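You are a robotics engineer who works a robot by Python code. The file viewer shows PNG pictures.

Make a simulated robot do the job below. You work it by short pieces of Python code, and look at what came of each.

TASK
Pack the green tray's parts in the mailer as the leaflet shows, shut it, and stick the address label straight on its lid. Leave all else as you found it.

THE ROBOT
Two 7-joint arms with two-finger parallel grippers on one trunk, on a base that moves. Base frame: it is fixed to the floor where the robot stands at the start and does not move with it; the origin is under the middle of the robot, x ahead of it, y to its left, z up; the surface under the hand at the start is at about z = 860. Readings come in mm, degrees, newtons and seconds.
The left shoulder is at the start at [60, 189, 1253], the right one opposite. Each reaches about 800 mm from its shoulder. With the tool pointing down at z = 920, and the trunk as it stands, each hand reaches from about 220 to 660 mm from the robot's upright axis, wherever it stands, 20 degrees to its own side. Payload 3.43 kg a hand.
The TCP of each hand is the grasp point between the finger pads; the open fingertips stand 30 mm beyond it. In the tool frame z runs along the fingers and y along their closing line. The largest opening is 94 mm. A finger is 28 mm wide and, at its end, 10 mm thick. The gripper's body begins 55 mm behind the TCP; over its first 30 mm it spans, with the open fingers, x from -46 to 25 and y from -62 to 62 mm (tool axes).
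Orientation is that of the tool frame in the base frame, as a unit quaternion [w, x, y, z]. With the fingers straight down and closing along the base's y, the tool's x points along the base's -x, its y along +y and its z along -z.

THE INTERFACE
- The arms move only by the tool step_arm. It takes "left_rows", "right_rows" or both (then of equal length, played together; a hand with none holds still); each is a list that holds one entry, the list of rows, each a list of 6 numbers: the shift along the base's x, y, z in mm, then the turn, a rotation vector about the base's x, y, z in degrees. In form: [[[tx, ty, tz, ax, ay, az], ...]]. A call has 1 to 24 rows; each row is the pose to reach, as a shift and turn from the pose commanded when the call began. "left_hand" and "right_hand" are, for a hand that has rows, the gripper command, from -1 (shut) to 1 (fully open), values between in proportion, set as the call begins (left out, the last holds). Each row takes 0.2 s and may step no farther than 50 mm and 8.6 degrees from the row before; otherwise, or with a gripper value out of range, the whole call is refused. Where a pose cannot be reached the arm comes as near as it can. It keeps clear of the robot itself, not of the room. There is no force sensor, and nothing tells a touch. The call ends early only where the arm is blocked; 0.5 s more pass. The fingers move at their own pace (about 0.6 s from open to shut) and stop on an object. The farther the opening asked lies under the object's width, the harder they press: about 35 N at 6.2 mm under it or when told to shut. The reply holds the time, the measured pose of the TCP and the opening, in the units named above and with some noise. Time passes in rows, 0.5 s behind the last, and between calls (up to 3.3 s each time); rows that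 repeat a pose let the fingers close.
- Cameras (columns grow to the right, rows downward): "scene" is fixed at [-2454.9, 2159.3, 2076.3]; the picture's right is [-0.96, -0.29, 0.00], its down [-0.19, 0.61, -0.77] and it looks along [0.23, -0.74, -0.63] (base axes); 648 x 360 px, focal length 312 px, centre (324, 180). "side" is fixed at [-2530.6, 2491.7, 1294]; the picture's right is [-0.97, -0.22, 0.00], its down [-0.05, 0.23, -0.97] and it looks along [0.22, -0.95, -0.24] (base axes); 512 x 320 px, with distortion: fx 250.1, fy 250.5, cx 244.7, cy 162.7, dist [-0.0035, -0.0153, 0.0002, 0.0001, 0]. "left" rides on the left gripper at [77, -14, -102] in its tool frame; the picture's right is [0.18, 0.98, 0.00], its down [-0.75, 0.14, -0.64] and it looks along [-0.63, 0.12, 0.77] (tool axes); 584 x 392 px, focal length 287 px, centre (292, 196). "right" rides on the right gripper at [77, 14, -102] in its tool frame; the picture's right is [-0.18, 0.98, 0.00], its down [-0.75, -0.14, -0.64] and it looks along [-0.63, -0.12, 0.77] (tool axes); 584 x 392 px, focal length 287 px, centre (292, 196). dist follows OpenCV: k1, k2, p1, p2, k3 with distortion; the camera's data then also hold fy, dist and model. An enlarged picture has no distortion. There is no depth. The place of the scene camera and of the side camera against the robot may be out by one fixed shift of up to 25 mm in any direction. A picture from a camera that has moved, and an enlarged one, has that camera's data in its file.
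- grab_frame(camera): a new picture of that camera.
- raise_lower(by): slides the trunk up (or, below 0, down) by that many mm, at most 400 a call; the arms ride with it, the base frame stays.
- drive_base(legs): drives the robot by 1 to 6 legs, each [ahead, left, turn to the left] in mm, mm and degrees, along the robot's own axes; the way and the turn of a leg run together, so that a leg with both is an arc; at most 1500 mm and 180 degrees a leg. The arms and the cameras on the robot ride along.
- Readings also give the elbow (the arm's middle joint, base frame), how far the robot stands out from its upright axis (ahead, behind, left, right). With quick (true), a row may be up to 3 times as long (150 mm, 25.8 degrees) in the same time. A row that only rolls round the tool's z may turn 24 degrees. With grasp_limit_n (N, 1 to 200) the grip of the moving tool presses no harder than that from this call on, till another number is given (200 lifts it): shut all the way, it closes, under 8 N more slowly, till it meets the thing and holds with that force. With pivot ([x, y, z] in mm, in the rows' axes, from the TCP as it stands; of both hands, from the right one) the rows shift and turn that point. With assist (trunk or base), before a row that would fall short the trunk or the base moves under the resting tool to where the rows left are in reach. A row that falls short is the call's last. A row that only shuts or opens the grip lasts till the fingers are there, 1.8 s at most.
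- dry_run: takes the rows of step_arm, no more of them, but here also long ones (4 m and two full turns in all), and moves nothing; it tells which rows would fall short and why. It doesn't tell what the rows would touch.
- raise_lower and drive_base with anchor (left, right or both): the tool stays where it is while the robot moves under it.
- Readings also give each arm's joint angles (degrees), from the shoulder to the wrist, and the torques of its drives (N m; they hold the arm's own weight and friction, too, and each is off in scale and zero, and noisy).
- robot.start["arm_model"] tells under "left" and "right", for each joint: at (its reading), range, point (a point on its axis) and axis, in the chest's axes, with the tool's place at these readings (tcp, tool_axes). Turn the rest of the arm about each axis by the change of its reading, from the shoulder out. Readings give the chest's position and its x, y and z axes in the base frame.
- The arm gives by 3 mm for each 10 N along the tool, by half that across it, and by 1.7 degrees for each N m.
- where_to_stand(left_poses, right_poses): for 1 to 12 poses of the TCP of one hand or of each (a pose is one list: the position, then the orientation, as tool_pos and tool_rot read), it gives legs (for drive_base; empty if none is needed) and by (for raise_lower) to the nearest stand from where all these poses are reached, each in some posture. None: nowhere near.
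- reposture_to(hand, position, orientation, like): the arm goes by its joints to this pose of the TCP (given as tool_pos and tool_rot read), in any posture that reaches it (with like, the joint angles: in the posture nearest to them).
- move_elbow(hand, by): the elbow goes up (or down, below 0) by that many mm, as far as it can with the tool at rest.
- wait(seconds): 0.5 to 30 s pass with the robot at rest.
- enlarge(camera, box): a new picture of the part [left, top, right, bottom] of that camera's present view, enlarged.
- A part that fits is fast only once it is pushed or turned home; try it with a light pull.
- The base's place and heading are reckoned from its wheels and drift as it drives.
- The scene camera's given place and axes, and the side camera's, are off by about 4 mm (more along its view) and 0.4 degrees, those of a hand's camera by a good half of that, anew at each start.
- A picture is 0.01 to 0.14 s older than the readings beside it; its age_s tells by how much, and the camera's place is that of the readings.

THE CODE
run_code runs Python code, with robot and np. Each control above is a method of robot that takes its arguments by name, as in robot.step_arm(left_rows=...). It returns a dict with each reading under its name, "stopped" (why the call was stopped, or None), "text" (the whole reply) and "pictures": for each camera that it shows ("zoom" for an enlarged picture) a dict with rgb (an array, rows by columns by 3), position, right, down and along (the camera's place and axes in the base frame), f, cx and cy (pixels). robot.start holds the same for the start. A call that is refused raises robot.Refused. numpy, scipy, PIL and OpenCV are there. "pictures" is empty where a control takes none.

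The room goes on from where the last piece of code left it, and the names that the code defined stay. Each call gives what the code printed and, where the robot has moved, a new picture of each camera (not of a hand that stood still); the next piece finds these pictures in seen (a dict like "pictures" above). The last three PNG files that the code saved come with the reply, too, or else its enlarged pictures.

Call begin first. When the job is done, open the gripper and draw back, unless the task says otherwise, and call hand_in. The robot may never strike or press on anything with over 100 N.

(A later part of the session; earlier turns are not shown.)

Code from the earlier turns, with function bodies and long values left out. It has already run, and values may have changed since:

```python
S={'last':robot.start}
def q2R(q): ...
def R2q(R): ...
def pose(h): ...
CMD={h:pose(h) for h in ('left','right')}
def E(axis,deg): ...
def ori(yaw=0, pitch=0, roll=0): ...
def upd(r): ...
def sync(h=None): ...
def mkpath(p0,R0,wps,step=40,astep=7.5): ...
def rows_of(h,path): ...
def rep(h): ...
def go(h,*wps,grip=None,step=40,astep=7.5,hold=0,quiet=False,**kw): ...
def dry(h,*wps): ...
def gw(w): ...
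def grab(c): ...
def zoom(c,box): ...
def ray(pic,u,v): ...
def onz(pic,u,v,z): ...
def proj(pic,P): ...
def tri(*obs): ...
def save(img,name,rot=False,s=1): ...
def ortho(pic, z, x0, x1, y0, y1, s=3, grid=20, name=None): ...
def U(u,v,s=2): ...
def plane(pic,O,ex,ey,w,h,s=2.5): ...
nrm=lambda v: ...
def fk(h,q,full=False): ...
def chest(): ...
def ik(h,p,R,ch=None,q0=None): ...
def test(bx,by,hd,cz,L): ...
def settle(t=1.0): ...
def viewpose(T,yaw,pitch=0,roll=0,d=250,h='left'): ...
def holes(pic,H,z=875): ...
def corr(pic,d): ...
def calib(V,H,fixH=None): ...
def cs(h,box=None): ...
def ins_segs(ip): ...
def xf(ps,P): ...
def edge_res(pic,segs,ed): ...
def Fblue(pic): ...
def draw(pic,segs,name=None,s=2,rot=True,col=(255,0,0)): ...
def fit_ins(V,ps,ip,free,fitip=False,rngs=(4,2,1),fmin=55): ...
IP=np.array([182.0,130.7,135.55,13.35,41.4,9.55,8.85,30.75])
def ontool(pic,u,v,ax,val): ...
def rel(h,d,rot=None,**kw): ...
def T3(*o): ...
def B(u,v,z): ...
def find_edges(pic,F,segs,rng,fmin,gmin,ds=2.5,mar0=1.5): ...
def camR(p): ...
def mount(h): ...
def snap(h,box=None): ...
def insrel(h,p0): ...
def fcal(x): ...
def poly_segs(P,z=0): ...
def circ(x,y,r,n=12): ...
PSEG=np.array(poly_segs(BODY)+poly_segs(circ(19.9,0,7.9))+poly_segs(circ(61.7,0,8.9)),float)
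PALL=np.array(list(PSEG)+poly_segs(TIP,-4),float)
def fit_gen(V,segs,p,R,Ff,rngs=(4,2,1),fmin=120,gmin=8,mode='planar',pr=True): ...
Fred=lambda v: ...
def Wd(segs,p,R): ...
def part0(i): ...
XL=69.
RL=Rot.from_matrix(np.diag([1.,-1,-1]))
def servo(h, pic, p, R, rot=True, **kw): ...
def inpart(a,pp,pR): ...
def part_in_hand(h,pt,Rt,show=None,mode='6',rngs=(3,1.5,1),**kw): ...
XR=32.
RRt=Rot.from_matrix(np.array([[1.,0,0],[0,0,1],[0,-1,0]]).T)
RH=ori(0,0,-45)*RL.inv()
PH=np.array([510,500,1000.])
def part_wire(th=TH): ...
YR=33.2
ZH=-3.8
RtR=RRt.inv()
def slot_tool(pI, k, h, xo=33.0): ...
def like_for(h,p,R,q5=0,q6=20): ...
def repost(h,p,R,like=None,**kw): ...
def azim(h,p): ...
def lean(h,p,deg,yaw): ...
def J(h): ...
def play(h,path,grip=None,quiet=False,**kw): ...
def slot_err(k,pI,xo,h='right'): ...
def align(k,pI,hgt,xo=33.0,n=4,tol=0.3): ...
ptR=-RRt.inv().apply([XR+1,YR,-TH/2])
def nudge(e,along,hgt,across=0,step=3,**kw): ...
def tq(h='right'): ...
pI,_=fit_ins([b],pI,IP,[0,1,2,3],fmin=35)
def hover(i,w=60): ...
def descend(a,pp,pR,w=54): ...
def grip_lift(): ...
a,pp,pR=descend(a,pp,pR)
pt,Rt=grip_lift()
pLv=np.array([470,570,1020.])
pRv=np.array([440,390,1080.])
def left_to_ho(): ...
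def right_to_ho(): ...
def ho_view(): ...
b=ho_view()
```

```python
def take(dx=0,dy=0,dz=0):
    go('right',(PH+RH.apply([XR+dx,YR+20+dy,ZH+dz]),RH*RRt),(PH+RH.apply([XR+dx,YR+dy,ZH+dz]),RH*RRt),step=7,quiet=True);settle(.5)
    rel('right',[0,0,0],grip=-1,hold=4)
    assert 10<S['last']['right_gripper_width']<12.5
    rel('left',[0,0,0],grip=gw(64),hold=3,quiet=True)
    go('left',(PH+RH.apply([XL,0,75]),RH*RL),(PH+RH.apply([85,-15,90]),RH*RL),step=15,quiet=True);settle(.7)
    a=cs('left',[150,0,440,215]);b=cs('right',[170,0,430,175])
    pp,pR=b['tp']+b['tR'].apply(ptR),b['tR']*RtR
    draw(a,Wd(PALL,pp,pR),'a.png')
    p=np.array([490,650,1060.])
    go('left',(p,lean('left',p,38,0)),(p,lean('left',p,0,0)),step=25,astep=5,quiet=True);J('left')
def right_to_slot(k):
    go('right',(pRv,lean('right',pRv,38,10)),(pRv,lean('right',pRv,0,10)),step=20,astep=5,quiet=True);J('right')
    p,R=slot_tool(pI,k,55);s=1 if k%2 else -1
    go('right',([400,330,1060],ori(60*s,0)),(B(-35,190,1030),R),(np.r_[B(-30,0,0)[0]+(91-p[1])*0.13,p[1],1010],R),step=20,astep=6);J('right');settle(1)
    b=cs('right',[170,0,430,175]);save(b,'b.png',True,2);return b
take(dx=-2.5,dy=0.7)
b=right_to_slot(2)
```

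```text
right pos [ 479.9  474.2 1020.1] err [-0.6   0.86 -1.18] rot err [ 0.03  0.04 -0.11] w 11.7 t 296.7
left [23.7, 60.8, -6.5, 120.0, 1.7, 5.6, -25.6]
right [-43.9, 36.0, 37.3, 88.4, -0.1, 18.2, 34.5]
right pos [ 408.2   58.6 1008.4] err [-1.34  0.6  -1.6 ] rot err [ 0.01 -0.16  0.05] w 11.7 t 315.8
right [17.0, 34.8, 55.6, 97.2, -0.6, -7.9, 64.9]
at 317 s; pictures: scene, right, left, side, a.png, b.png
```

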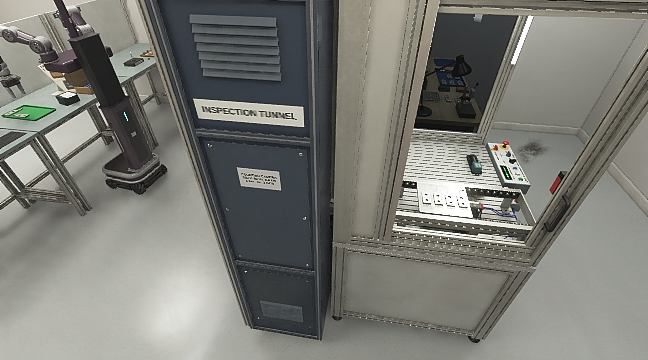

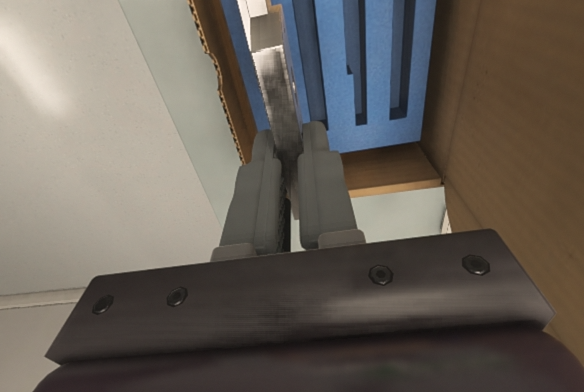

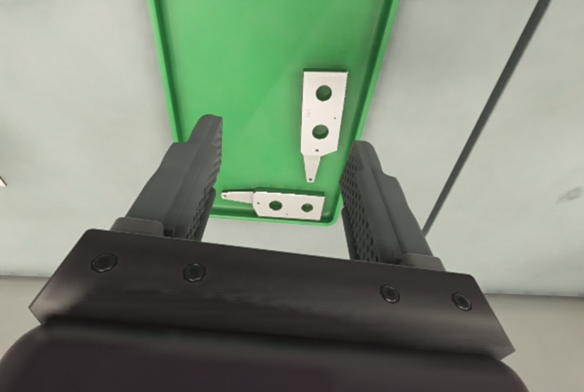

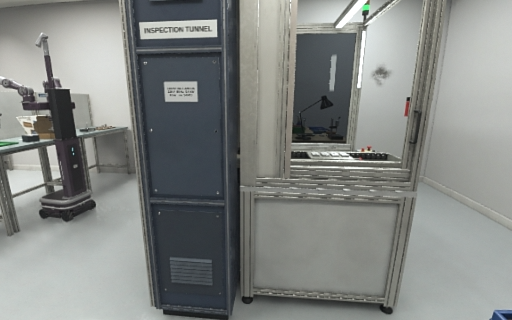

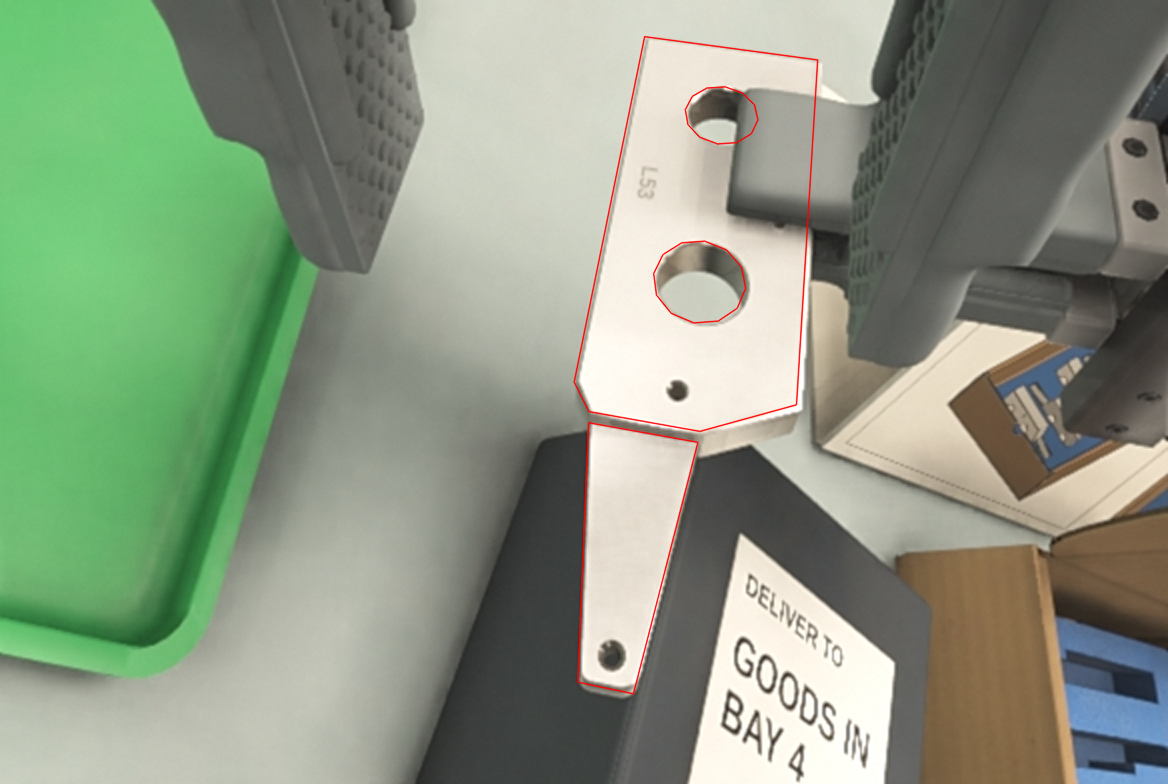

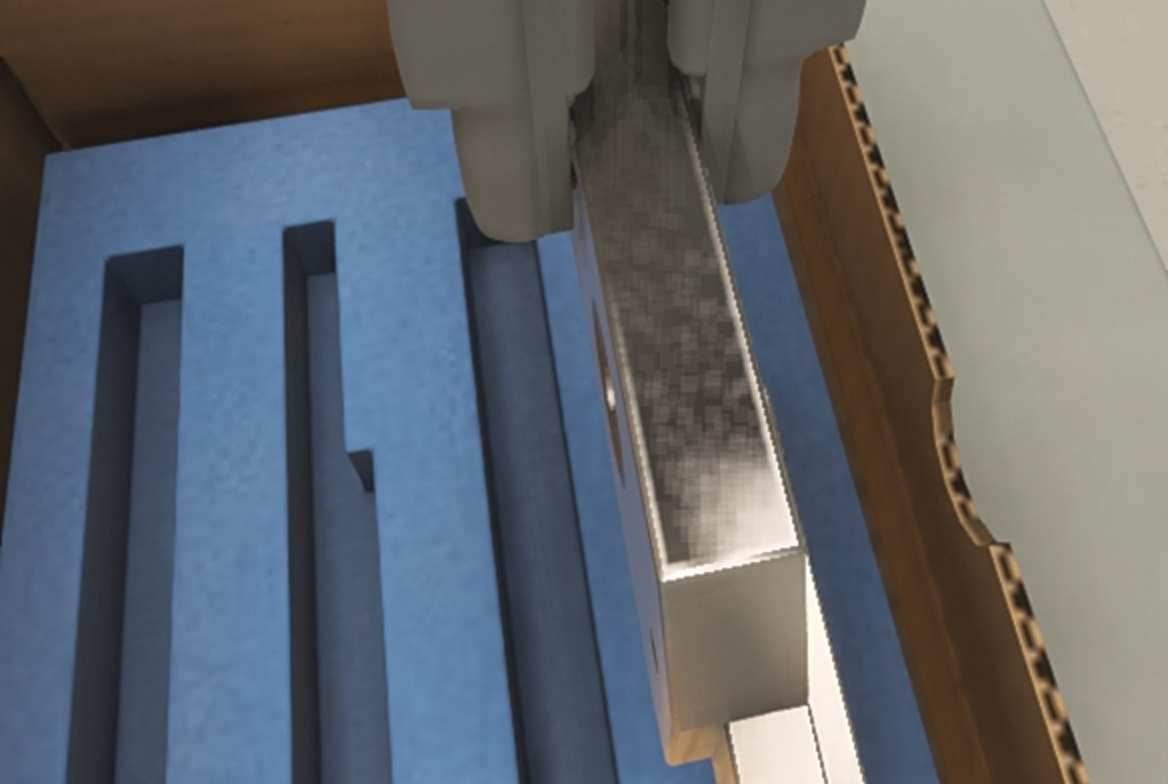

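```python
def enter(k,xo):
    global pI
    b,pI,e=align(k,pI,30,xo,n=1)
    b,pI,e=align(k,pI,8,xo,n=1)
    for i in range(5):
        b,pI,e,er=slot_err(k,pI,xo)
        if 0.8<e[0]<2.6 and abs(e[1])<0.4 and 1.5<-e[2]<4 and abs(er[2])<0.3: break
        pc,Rc=CMD['right']
        go('right',(pc+Rc.apply([1.6-e[0],-e[1],-(2.7+e[2])]),E('z',-er[2] if abs(er[2])>0.2 else 0)*Rc),step=3,quiet=True);settle(.8)
    t0=tq()
    nudge(e,1.5,-2.3);b,pI,e,er=slot_err(k,pI,xo);print(tq()-t0)
    save(cs('right',[170,0,430,175]),'a.png',True,2)
    return e,t0
e,t0=enter(2,33.4)
```

```text
ins [434.26  92.5  892.14 -81.23   0.     0.  ] n [301] med 0.08 
   along 3.15 across -15.81 h 62.71  rot [-0.05 -0.17  0.1 ]
ins [435.13  91.93 891.3  -81.18   0.     0.  ] n [284] med 0.08 
   along 0.33 across 0.00 h 30.49  rot [-0.07 -0.17  0.1 ]
ins [435.13  91.96 891.33 -81.19   0.     0.  ] n [279] med 0.08 
   along 0.30 across 0.01 h 30.47  rot [-0.07 -0.17  0.11]
ins [433.94  92.79 893.42 -81.22   0.     0.  ] n [254] med 0.06 
   along -0.05 across -0.07 h 8.69  rot [-0.16 -0.16 -0.38]
ins [433.94  92.79 893.41 -81.23   0.     0.  ] n [252] med 0.06 
   along -0.06 across -0.07 h 8.70  rot [-0.16 -0.16 -0.38]
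ins [434.54  92.7  891.08 -81.26   0.     0.  ] n [265] med 0.08 
   along 0.82 across -0.16 h 2.26  rot [-0.11 -0.1   0.13]
ins [434.17  92.39 891.29 -81.13   0.     0.  ] n [233] med 0.08 
   along 1.80 across 0.08 h -1.72  rot [-0.12  0.01  0.09]
[-0.11  0.   -0.05  0.22 -0.06 -0.02  0.04]
at 324 s; pictures: scene, right, side, a.png
```

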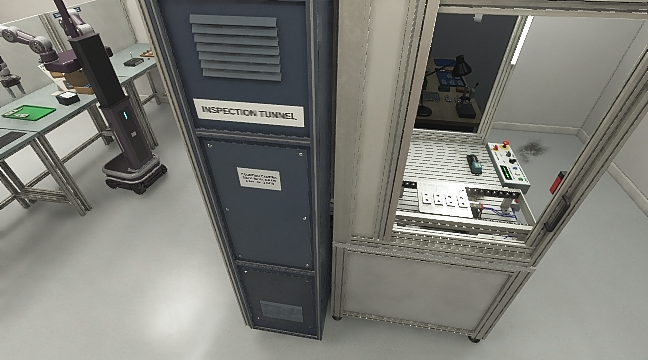

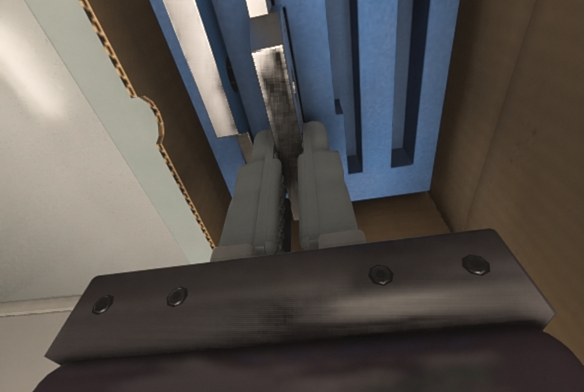

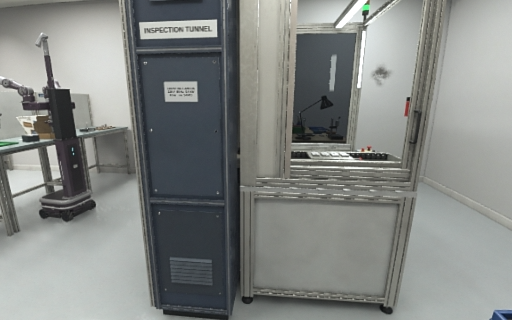

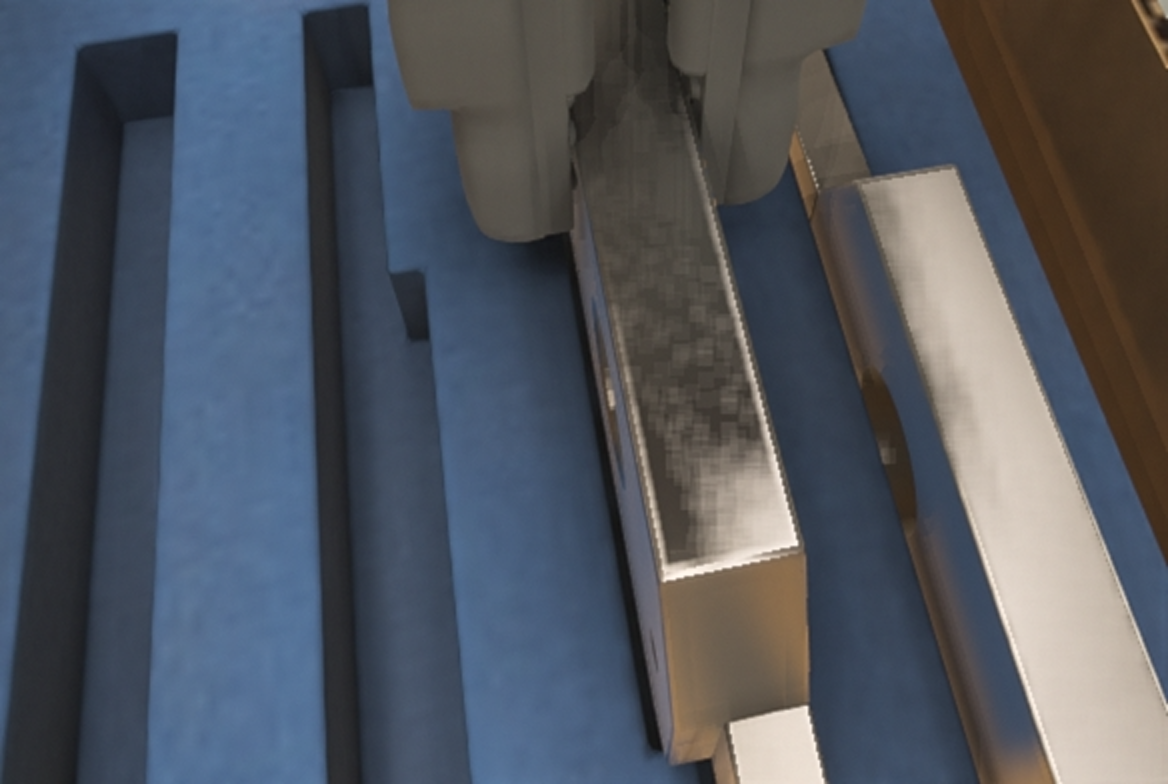

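```python
def seat(k,xo,e,t0):
    global pI
    nudge(e,-0.3,-3);b,pI,e,er=slot_err(k,pI,xo)
    for hg in (-8,-14,-19,-20.8):
        nudge(e,e[0]*0.5-0.15,hg,across=e[1]*0.6);b,pI,e,er=slot_err(k,pI,xo);dt=tq()-t0;print(dt)
        if -e[2]-hg>1.8 or abs(dt[1:4]).max()>1.5: break
    return e
def release():
    rel('right',[0,0,0],grip=gw(18),hold=3,quiet=True)
    save(cs('right',[170,0,430,175]),'a.png',True,2)
    rel('right',[0,0,28],step=6,quiet=True)
e=seat(2,33.4,e,t0)
if -e[2]<-19:
    release();go('right',(B(-30,10,1040),CMD['right'][1]));settle(1)
    b=cs('right');pI,_=fit_ins([b],pI,IP,[0,1,2,3],fmin=35);save(cs('right',[130,0,430,200]),'b.png',True,2)
```

```text
ins [435.35  91.8  892.26 -81.24   0.     0.  ] n [251] med 0.08 
   along -0.08 across 0.27 h -3.72  rot [-0.18 -0.09  0.11]
ins [434.88  92.27 891.73 -81.07   0.     0.  ] n [232] med 0.08 
   along -0.36 across 0.24 h -7.45  rot [-0.14 -0.11  0.11]
[ 0.12  0.13 -0.26  0.09 -0.06 -0.02 -0.01]
ins [433.35  93.   891.47 -81.15   0.     0.  ] n [242] med 0.08 
   along -0.02 across -0.15 h -14.30  rot [-0.13 -0.19  0.07]
[ 0.03 -0.19  0.19  0.23 -0.05  0.01 -0.04]
ins [434.98  92.36 891.73 -81.08   0.     0.  ] n [242] med 0.08 
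   along -0.47 across -0.08 h -19.03  rot [-0.07 -0.1   0.06]
[-0.06 -0.01 -0.01  0.23 -0.08  0.02 -0.02]
ins [434.6   93.02 891.48 -81.13   0.     0.  ] n [253] med 0.08 
   along -0.28 across -0.18 h -20.58  rot [-0.22 -0.08  0.03]
[-0.07 -0.06  0.    0.19 -0.03  0.   -0.02]
right pos [ 403.1   97.9 1037.9] err [-0.86  0.55 -2.1 ] rot err [-0.31 -0.19 -0.12] w 18.4 t 334.7
ins [434.27  93.16 892.41 -81.02   0.     0.  ] n [416] med 0.16
at 336 s; pictures: scene, right, side, a.png, b.png
```

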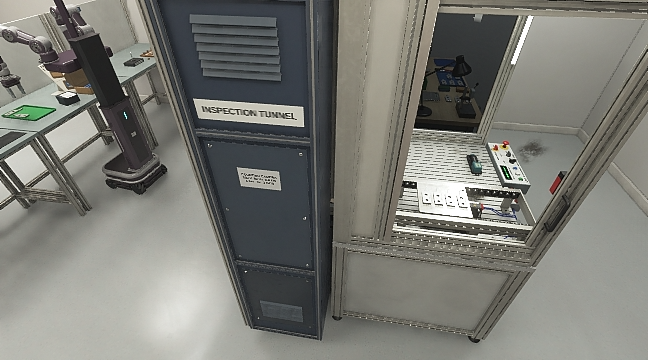

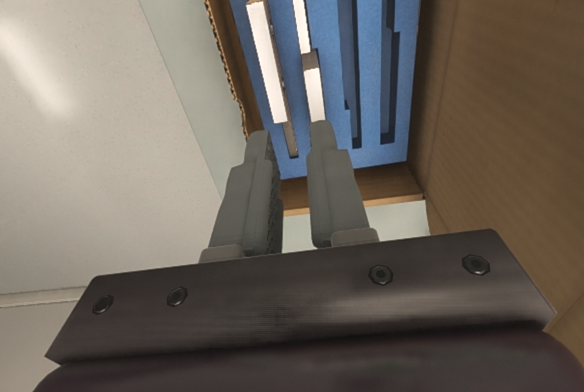

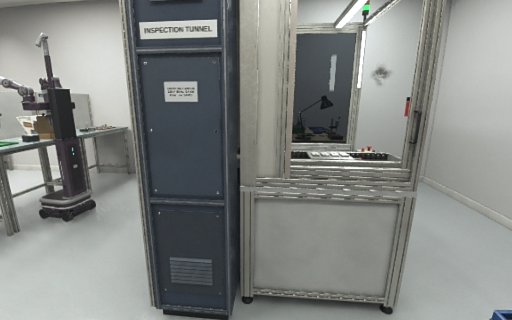

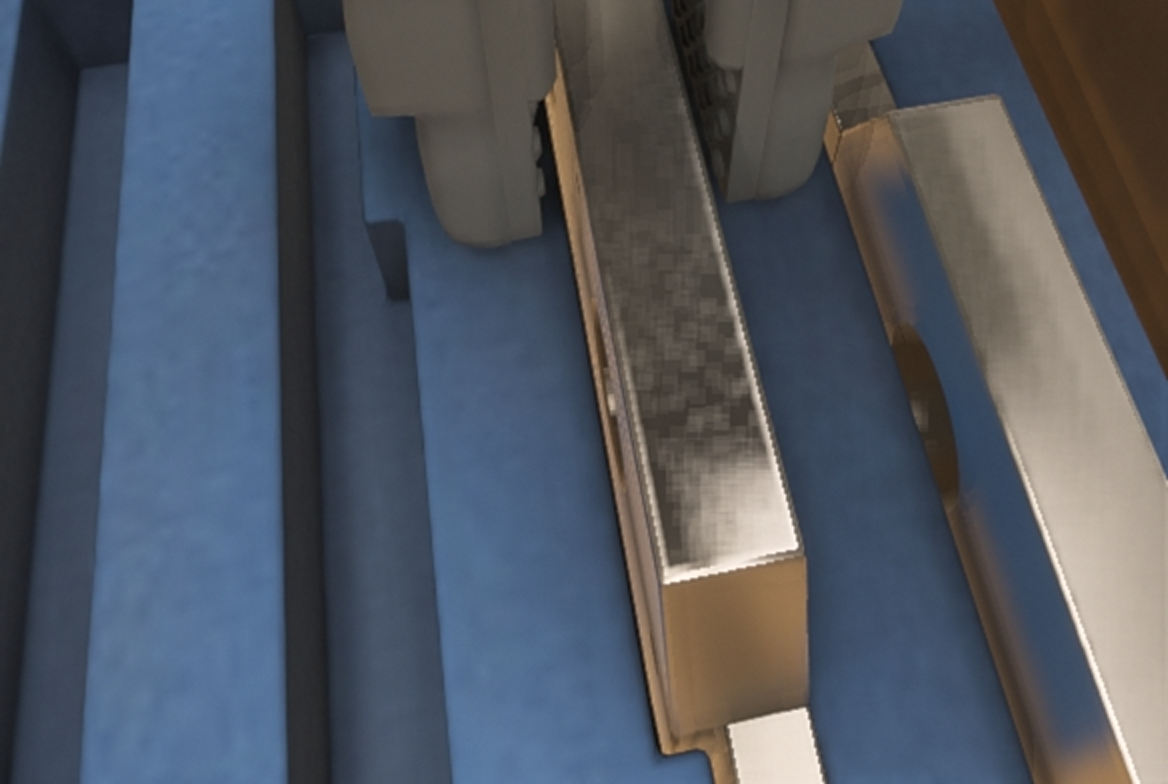

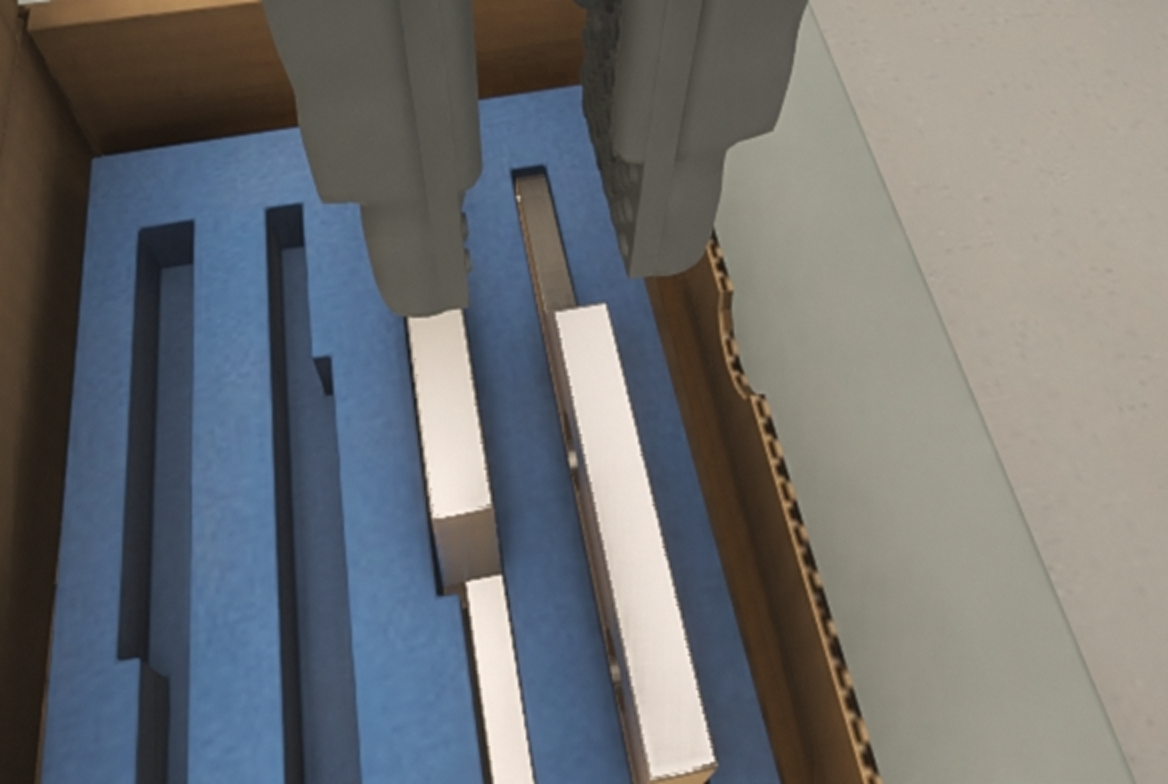

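```python
go('right',(B(-40,60,1080),ori(-30,0)),quiet=True)
go('left',([575,700,1000],ori(5,0)),grip=1);settle(1)
a1=cs('left',[150,0,450,200])
ortho(a1,876.3,480,700,640,760,s=5,grid=10,name='a.png')
go('left',([655,665,1000],ori(-86,0)));settle(1)
a2=cs('left',[150,0,450,200])
ortho(a2,876.3,600,720,560,760,s=5,grid=10,name='b.png');save(a2,'c.png',True,2)
```

```text
left pos [575.9 699.4 999.5] err [ 0.9 -0.6 -0.5] rot err [-0.13  0.34  0.16] w 94.0 t 338.9
left pos [ 655.3  665.  1000.1] err [0.3 0.  0.1] rot err [-0.01  0.16  0.05] w 94.0 t 343.6
at 345 s; pictures: scene, right, left, side, a.png, b.png, c.png
```

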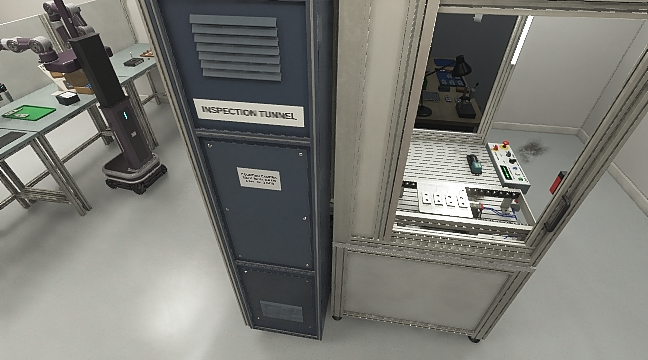

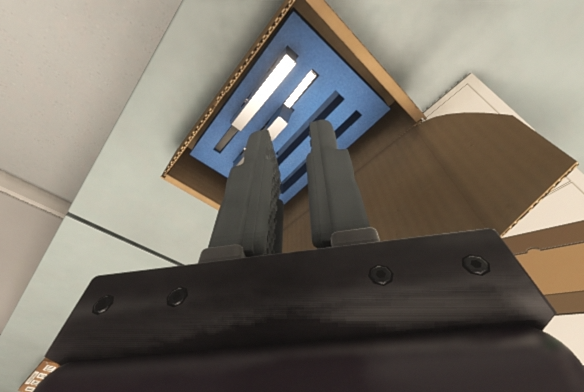

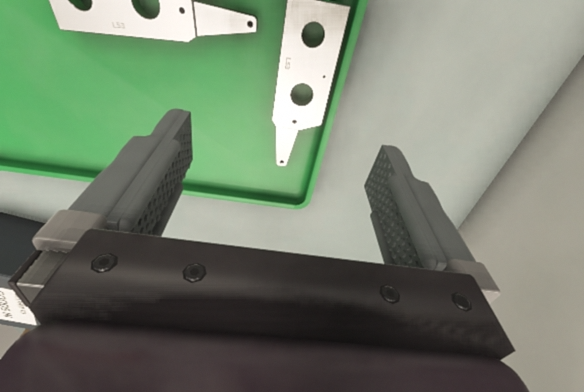

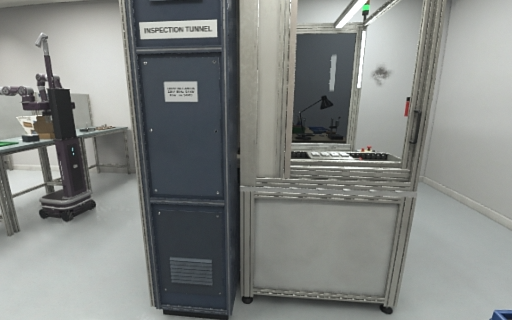

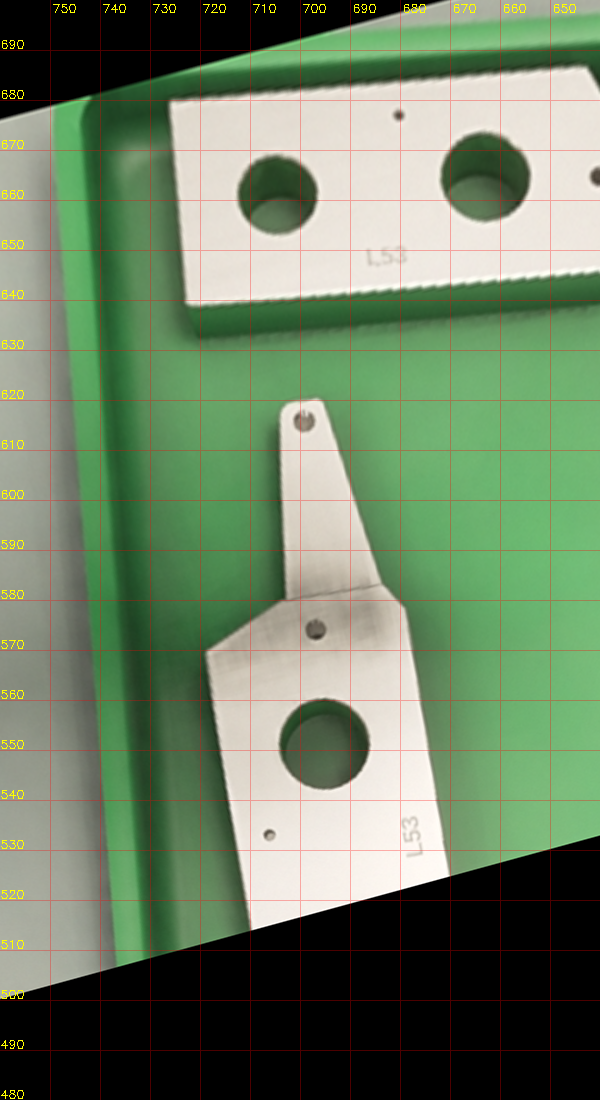

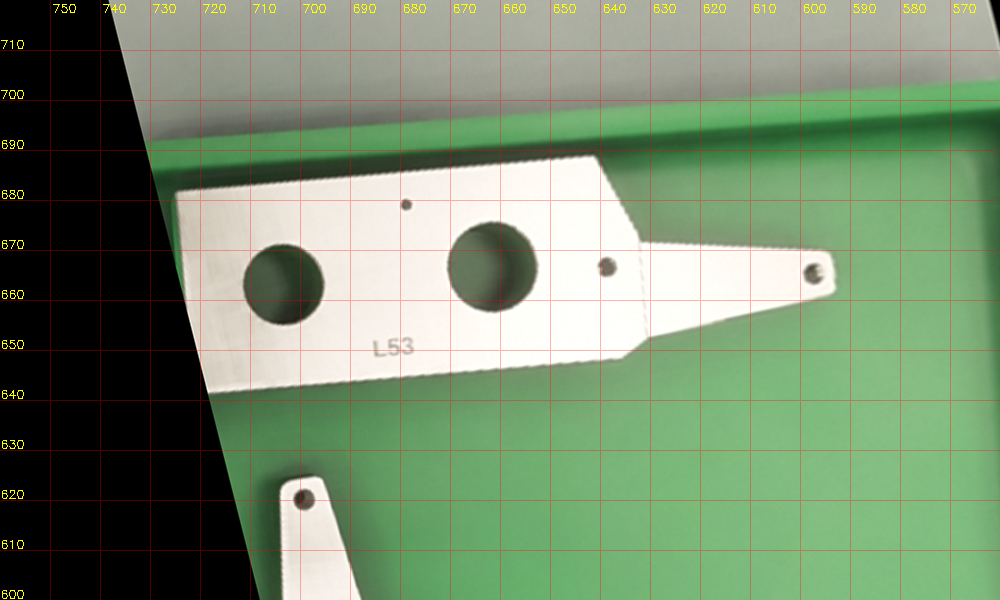

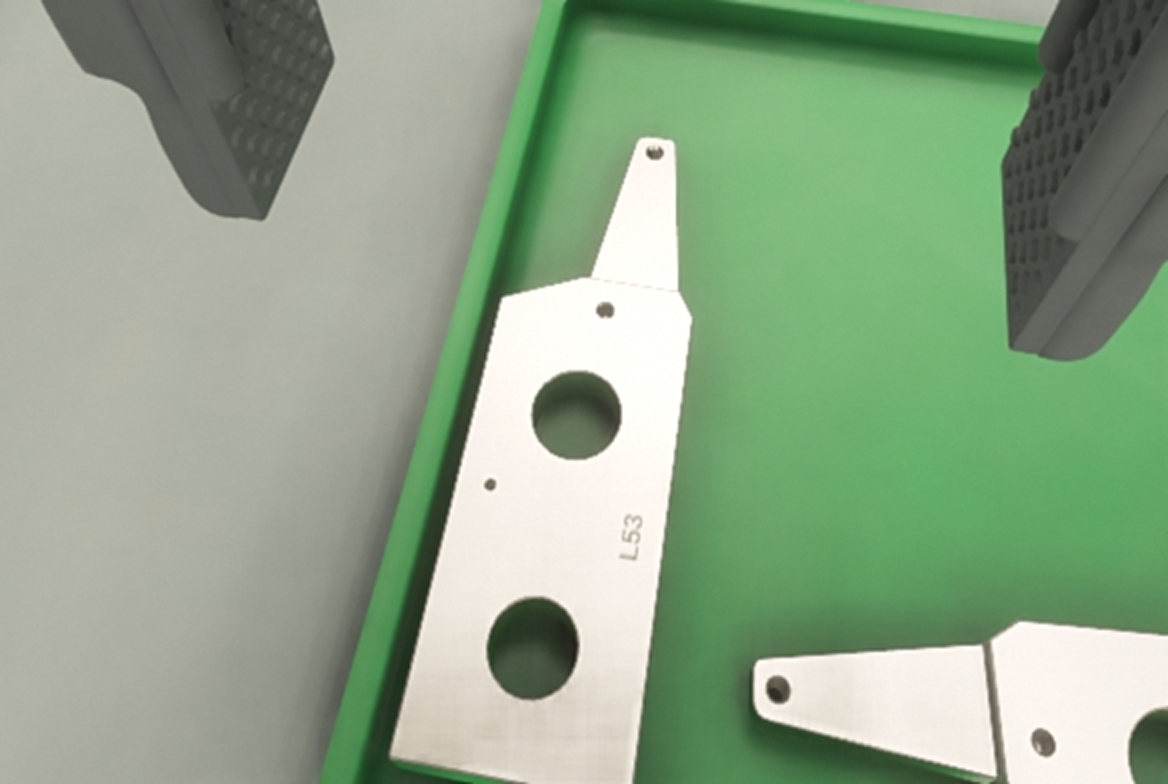

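```python
pp,pR=fit_gen([a1],PSEG,*part0(1),Fred,mode='planar',rngs=(6,4,2,1))
go('left',([600,680,1000],ori(0,0)),([590,690,1000],ori(95,0)),(pp+pR.apply([100,-6.6,80]),pR*RL),grip=gw(32));settle(1);J('left')
a=cs('left');pp,pR=fit_gen([a],PSEG,pp,pR,Fred,mode='4',rngs=(6,4,2,1));inpart(a,pp,pR)
servo('left',a,pp+pR.apply([111,-6.4,40]),pR*RL,step=15);settle(1)
a=cs('left');pp,pR=fit_gen([a],PSEG,pp,pR,Fred,mode='4');inpart(a,pp,pR)
draw(a,Wd(PALL,pp,pR),'a.png');
```

```text
fit [490.11 685.25 876.6 ] [9.28 0.   0.  ] [95] 0.17
left pos [590.3 695.8 955.5] err [ 0.43  0.95 -1.1 ] rot err [ 0.01 -0.11  0.13] w 32.4 t 353.2
left [23.9, 82.9, 0.1, 73.5, 0.3, 23.2, 164.9]
fit [491.79 683.89 874.45] [9.06 0.   0.  ] [134] 0.09
tool in part [98.91 -4.91 81.49] [-0.14 -0.07  0.17]
left pos [602.3 695.6 915. ] err [ 0.26  0.31 -0.11] rot err [-0.13 -0.09  0.19] w 32.4 t 355.1
fit [490.41 684.89 875.17] [9.22 0.   0.  ] [87] 0.04
tool in part [110.41  -6.98  40.02] [-0.1  -0.03  0.16]
at 356 s; pictures: scene, left, side, a.png
```

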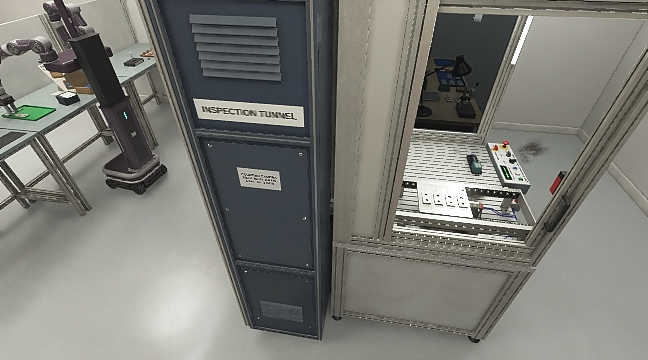

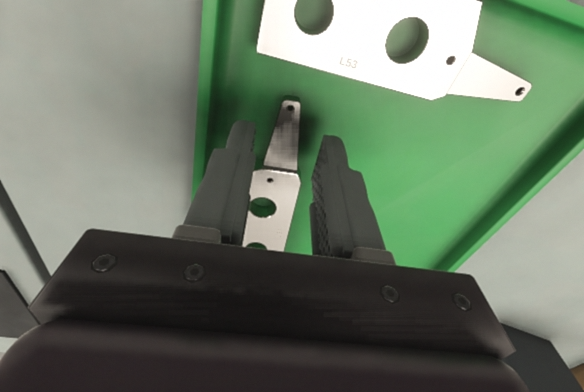

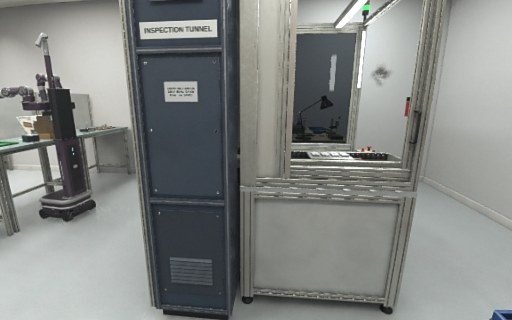

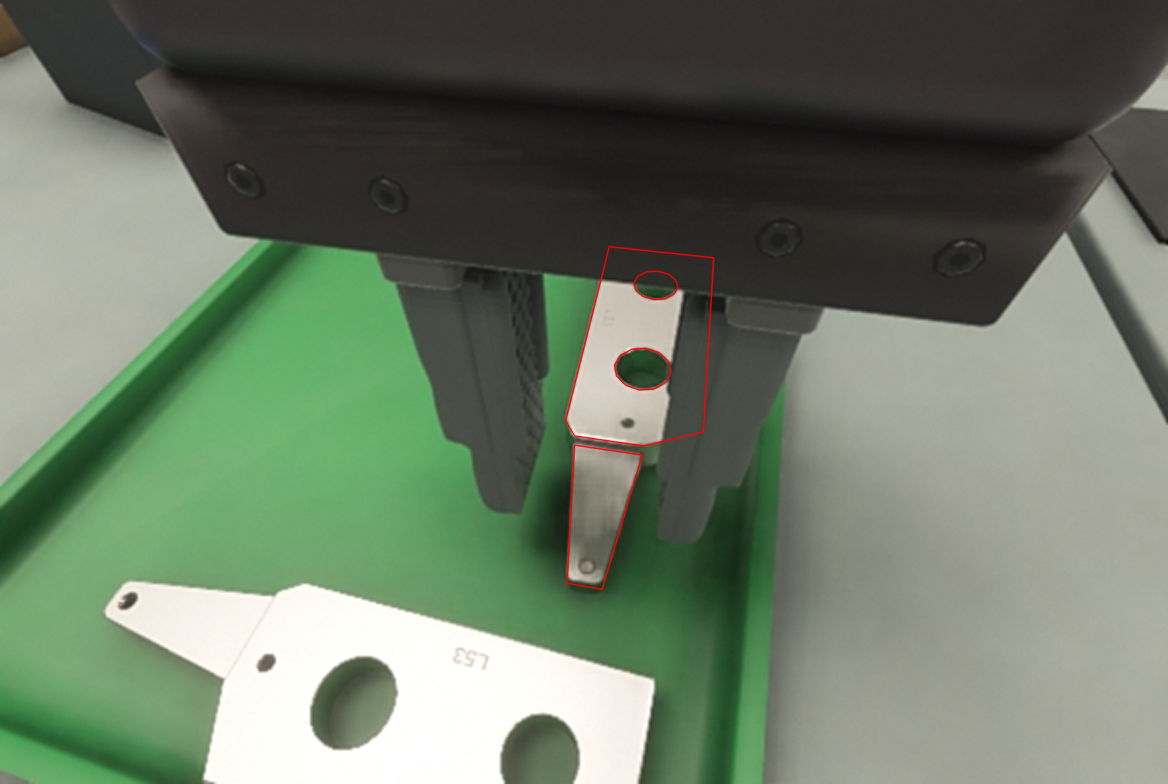

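```python
def drag(a,pp,pR,dist):
    servo('left',a,pp+pR.apply([111,-6.4,20.6]),pR*RL,step=6,rot=False,quiet=True);settle(.5)
    rel('left',[0,0,0],grip=-1,grasp_limit_n=10,hold=5)
    rel('left',pR.apply([0,-dist,0.3]),step=5)
    rel('left',[0,0,0],grip=gw(34),grasp_limit_n=200,hold=3,quiet=True)
    rel('left',[0,0,25],step=8,quiet=True)
    pp=pp+pR.apply([0,-dist,0])
    go('left',(pp+pR.apply([XL+10,0,80]),pR*RL),grip=gw(64));settle(1)
    a=cs('left');save(a,'a.png',True,2);return a,pp,pR
a,pp,pR=drag(a,pp,pR,35)
ortho(a,876,480,700,600,760,s=4,grid=10,name='b.png');
```

```text
left pos [602.5 697.3 896.2] err [-0.03  1.34  0.51] rot err [-0.03  0.14 -0.04] w 18.4 t 360.2
left pos [606.4 661.5 895.7] err [-1.73  0.09 -0.29] rot err [-0.03  0.14 -0.16] w 18.4 t 362.1
left pos [573.3 664.5 953.9] err [-0.7   1.5  -1.27] rot err [0.23 0.02 0.18] w 64.6 t 365.5
at 367 s; pictures: scene, left, side, a.png, b.png
```

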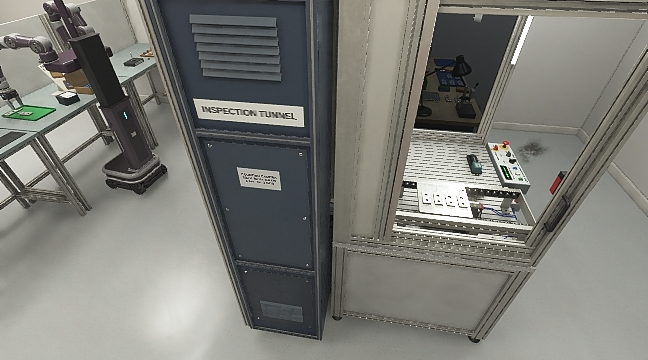

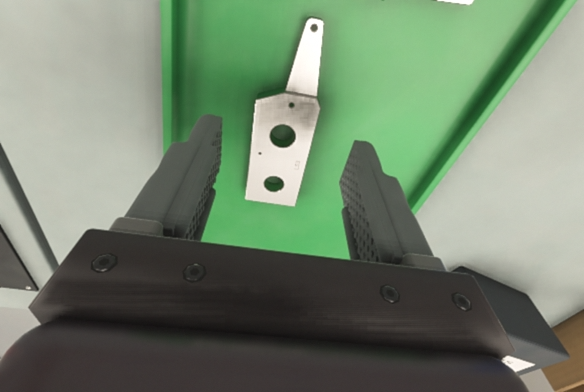

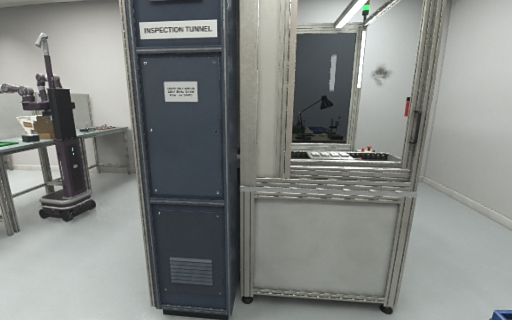

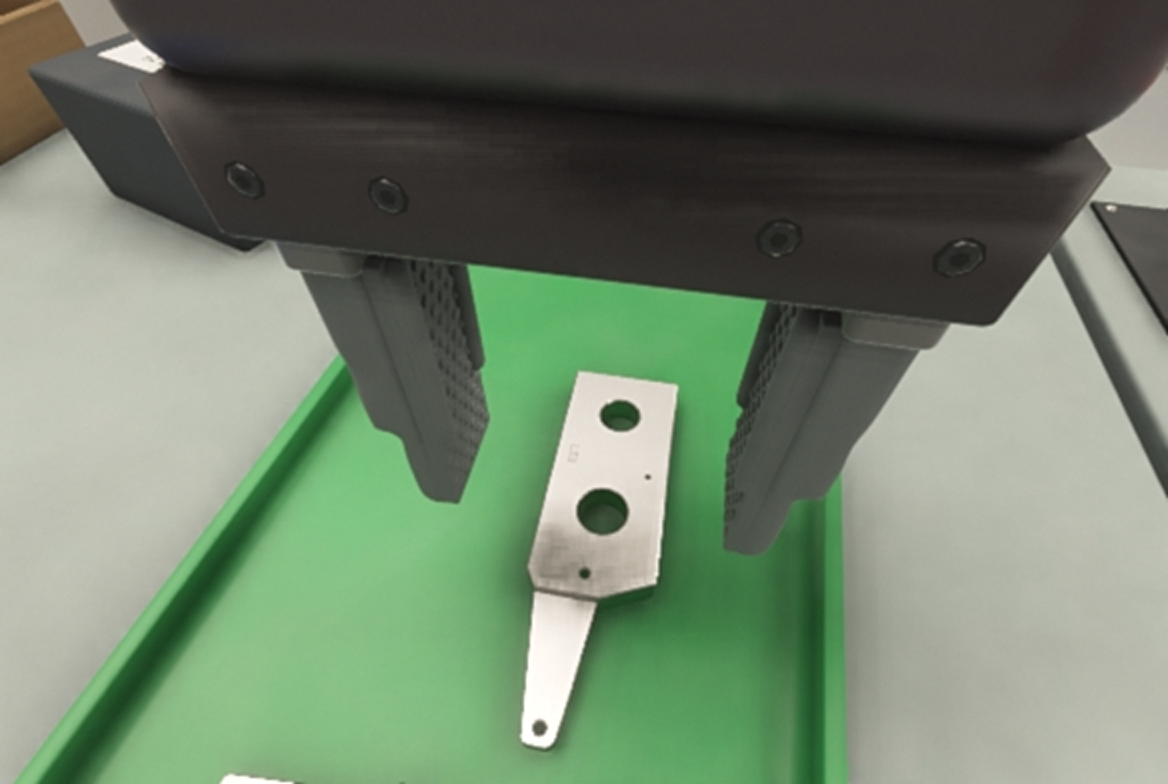

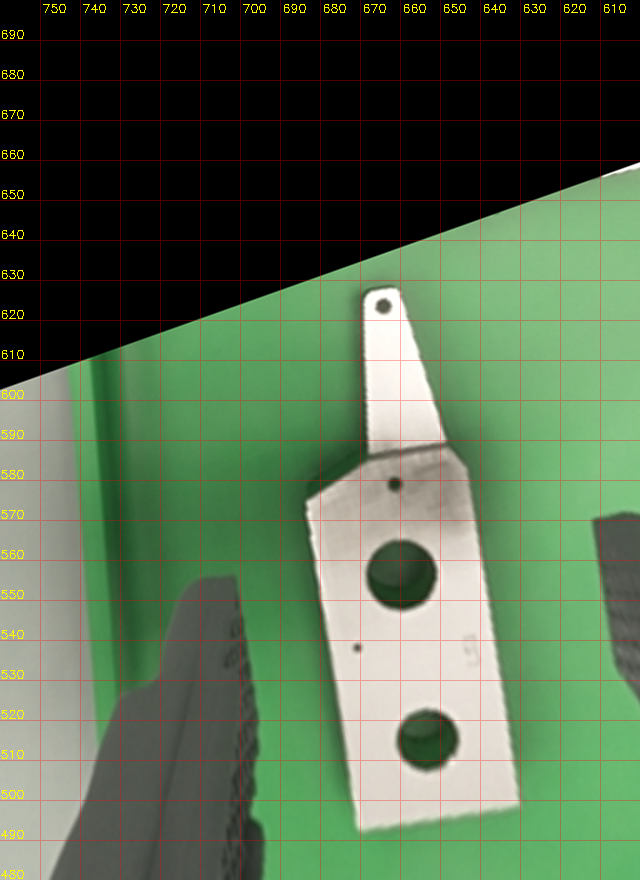

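```python
pp,pR=fit_gen([a],PSEG,pp,pR,Fred,mode='4',rngs=(6,4,2,1));inpart(a,pp,pR)
a,pp,pR=descend(a,pp,pR)
pt,Rt=grip_lift()
assert 40<S['last']['left_gripper_width']<43
p,R=CMD['left']
go('left',([p[0],p[1],950],R),([530,630,980],ori(95,0)),([500,600,1000],ori(5,0)),step=20,quiet=True);J('left')
left_to_ho();right_to_ho();b=ho_view()
```

```text
fit [495.39 650.06 876.26] [8.97 0.   0.  ] [172] 0.11
tool in part [79.07  0.02 79.38] [0.15 0.2  0.52]
fit [494.48 650.2  875.62] [9.2 0.  0. ] [165] 0.11
tool in part [69.63  0.08 39.25] [ 0.11  0.15 -0.14]
fit [494.45 649.66 874.69] [8.96 0.   0.  ] [154] 0.1
tool in part [69.2   0.1  20.65] [ 0.15  0.21 -0.11]
left pos [564.  660.5 895.2] err [ 0.56 -0.73  0.16] rot err [-0.1  -0.02  0.13] w 41.1 t 371.7
left pos [562.4 662.5 915. ] err [-1.04  1.27 -0.04] rot err [-0.1  -0.02  0.13] w 41.1 t 372.9
fit [495.13 651.21 893.49] [ 8.54 -0.14 -0.31] [129] 0.09
  part in tool [-69.44  -0.65  20.73] [ 0.   -0.    0.37] w 41.1
left [15.3, 58.5, 19.5, 99.9, -1.3, 2.1, -9.2]
left pos [ 440.9  514.9 1014.9] err [-0.1   0.48  0.48] rot err [-0.03  0.21 -0.09] w 41.1 t 386.2
left [29.0, 73.3, 6.2, 108.4, -112.0, -41.6, 80.0]
right pos [ 476.8  460.5 1033.9] err [-1.2   1.02 -1.24] rot err [-0.08 -0.11 -0.04] w 30.4 t 392.9
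right [-31.0, 54.2, 33.9, 84.7, -65.2, -41.6, 98.9]
right in part [33.52 50.7  -4.8 ] 41.1
at 394 s; pictures: scene, right, left, side, a.png, b.png
```

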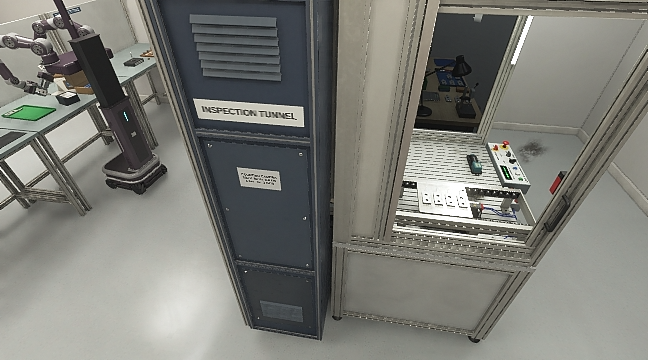

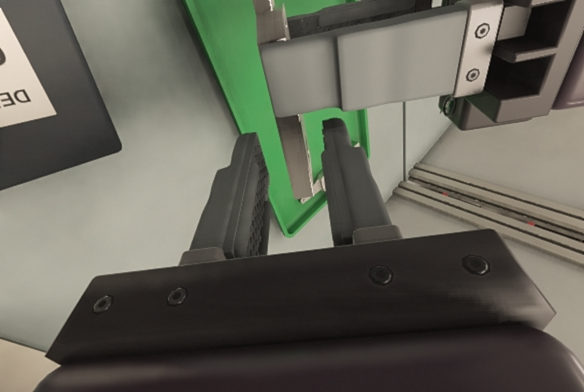

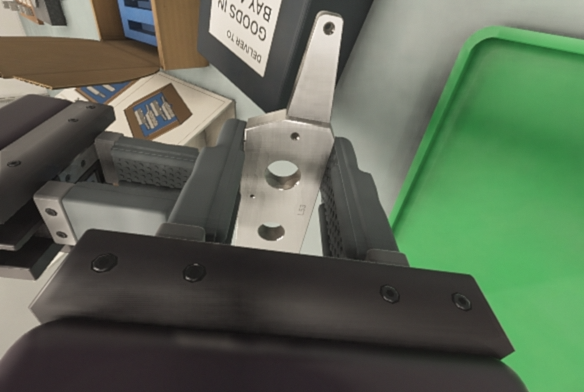

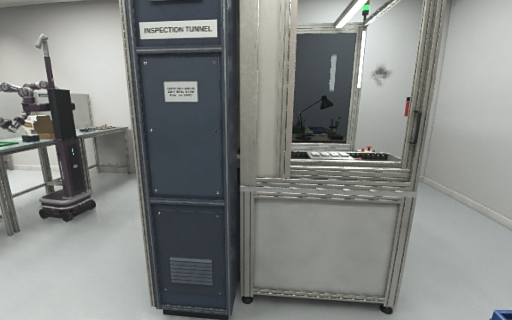

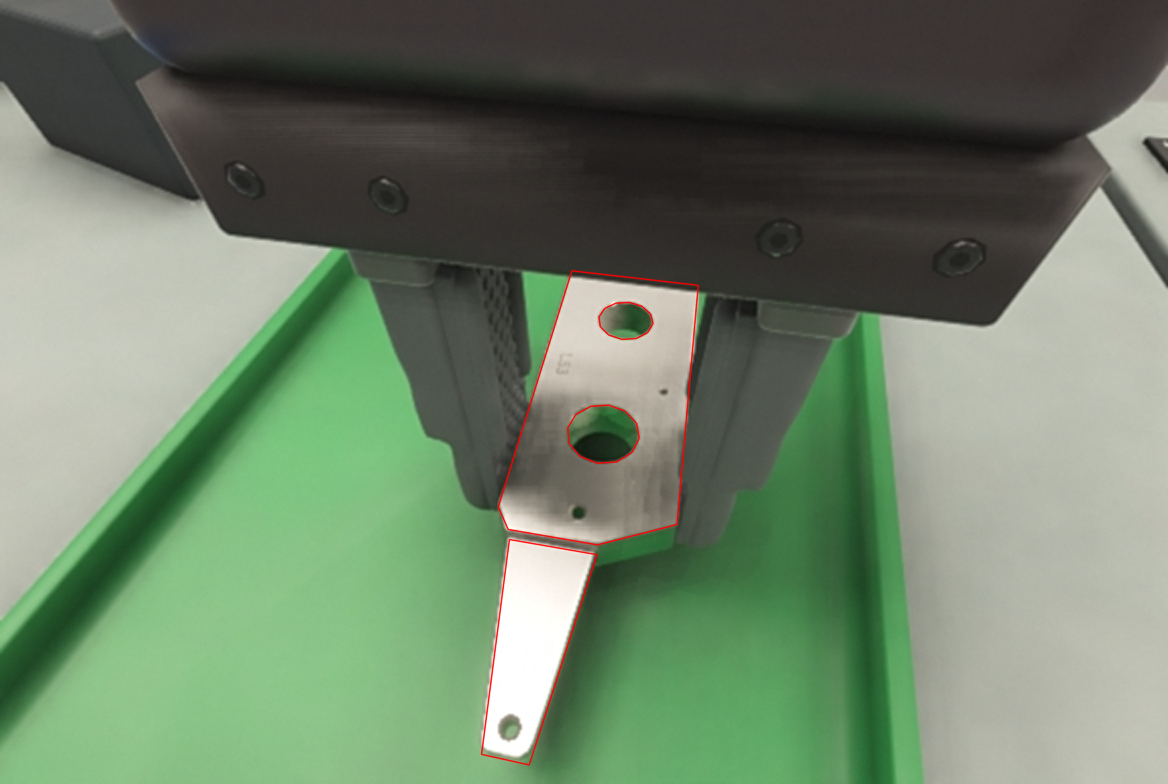

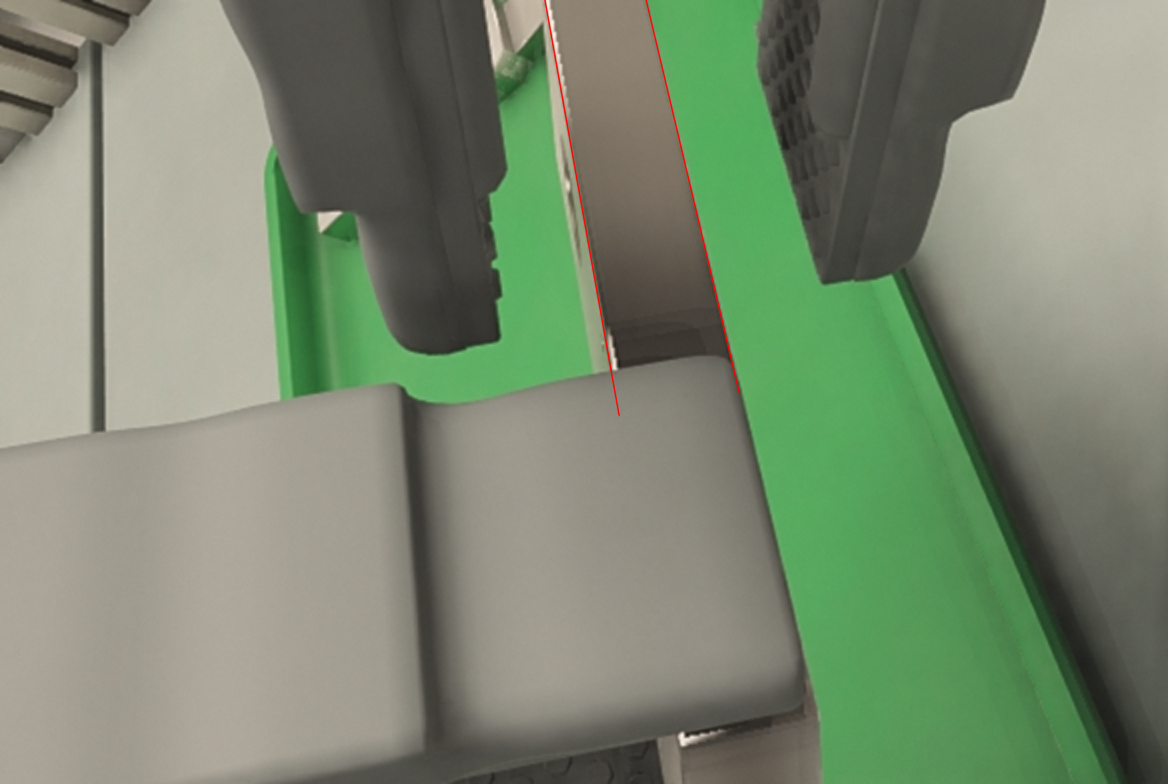

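```python
take(dx=-2.2,dy=1.0)
b=right_to_slot(1)
```

```text
right pos [ 479.5  475.1 1020.6] err [-0.7   1.97 -0.9 ] rot err [-0.18 -0.11 -0.04] w 11.3 t 397.1
left [23.8, 40.3, 29.9, 99.0, 0.6, 10.6, -24.6]
right [-43.9, 33.2, 39.2, 87.7, 0.1, 19.7, 33.8]
right pos [ 398.9  128.3 1009.2] err [-1.52  0.15 -0.8 ] rot err [ 0.05  0.41 -0.22] w 11.3 t 415.1
right [0.4, 30.6, 61.7, 96.7, -0.2, -8.7, -98.7]
at 416 s; pictures: scene, right, left, side, a.png, b.png
```

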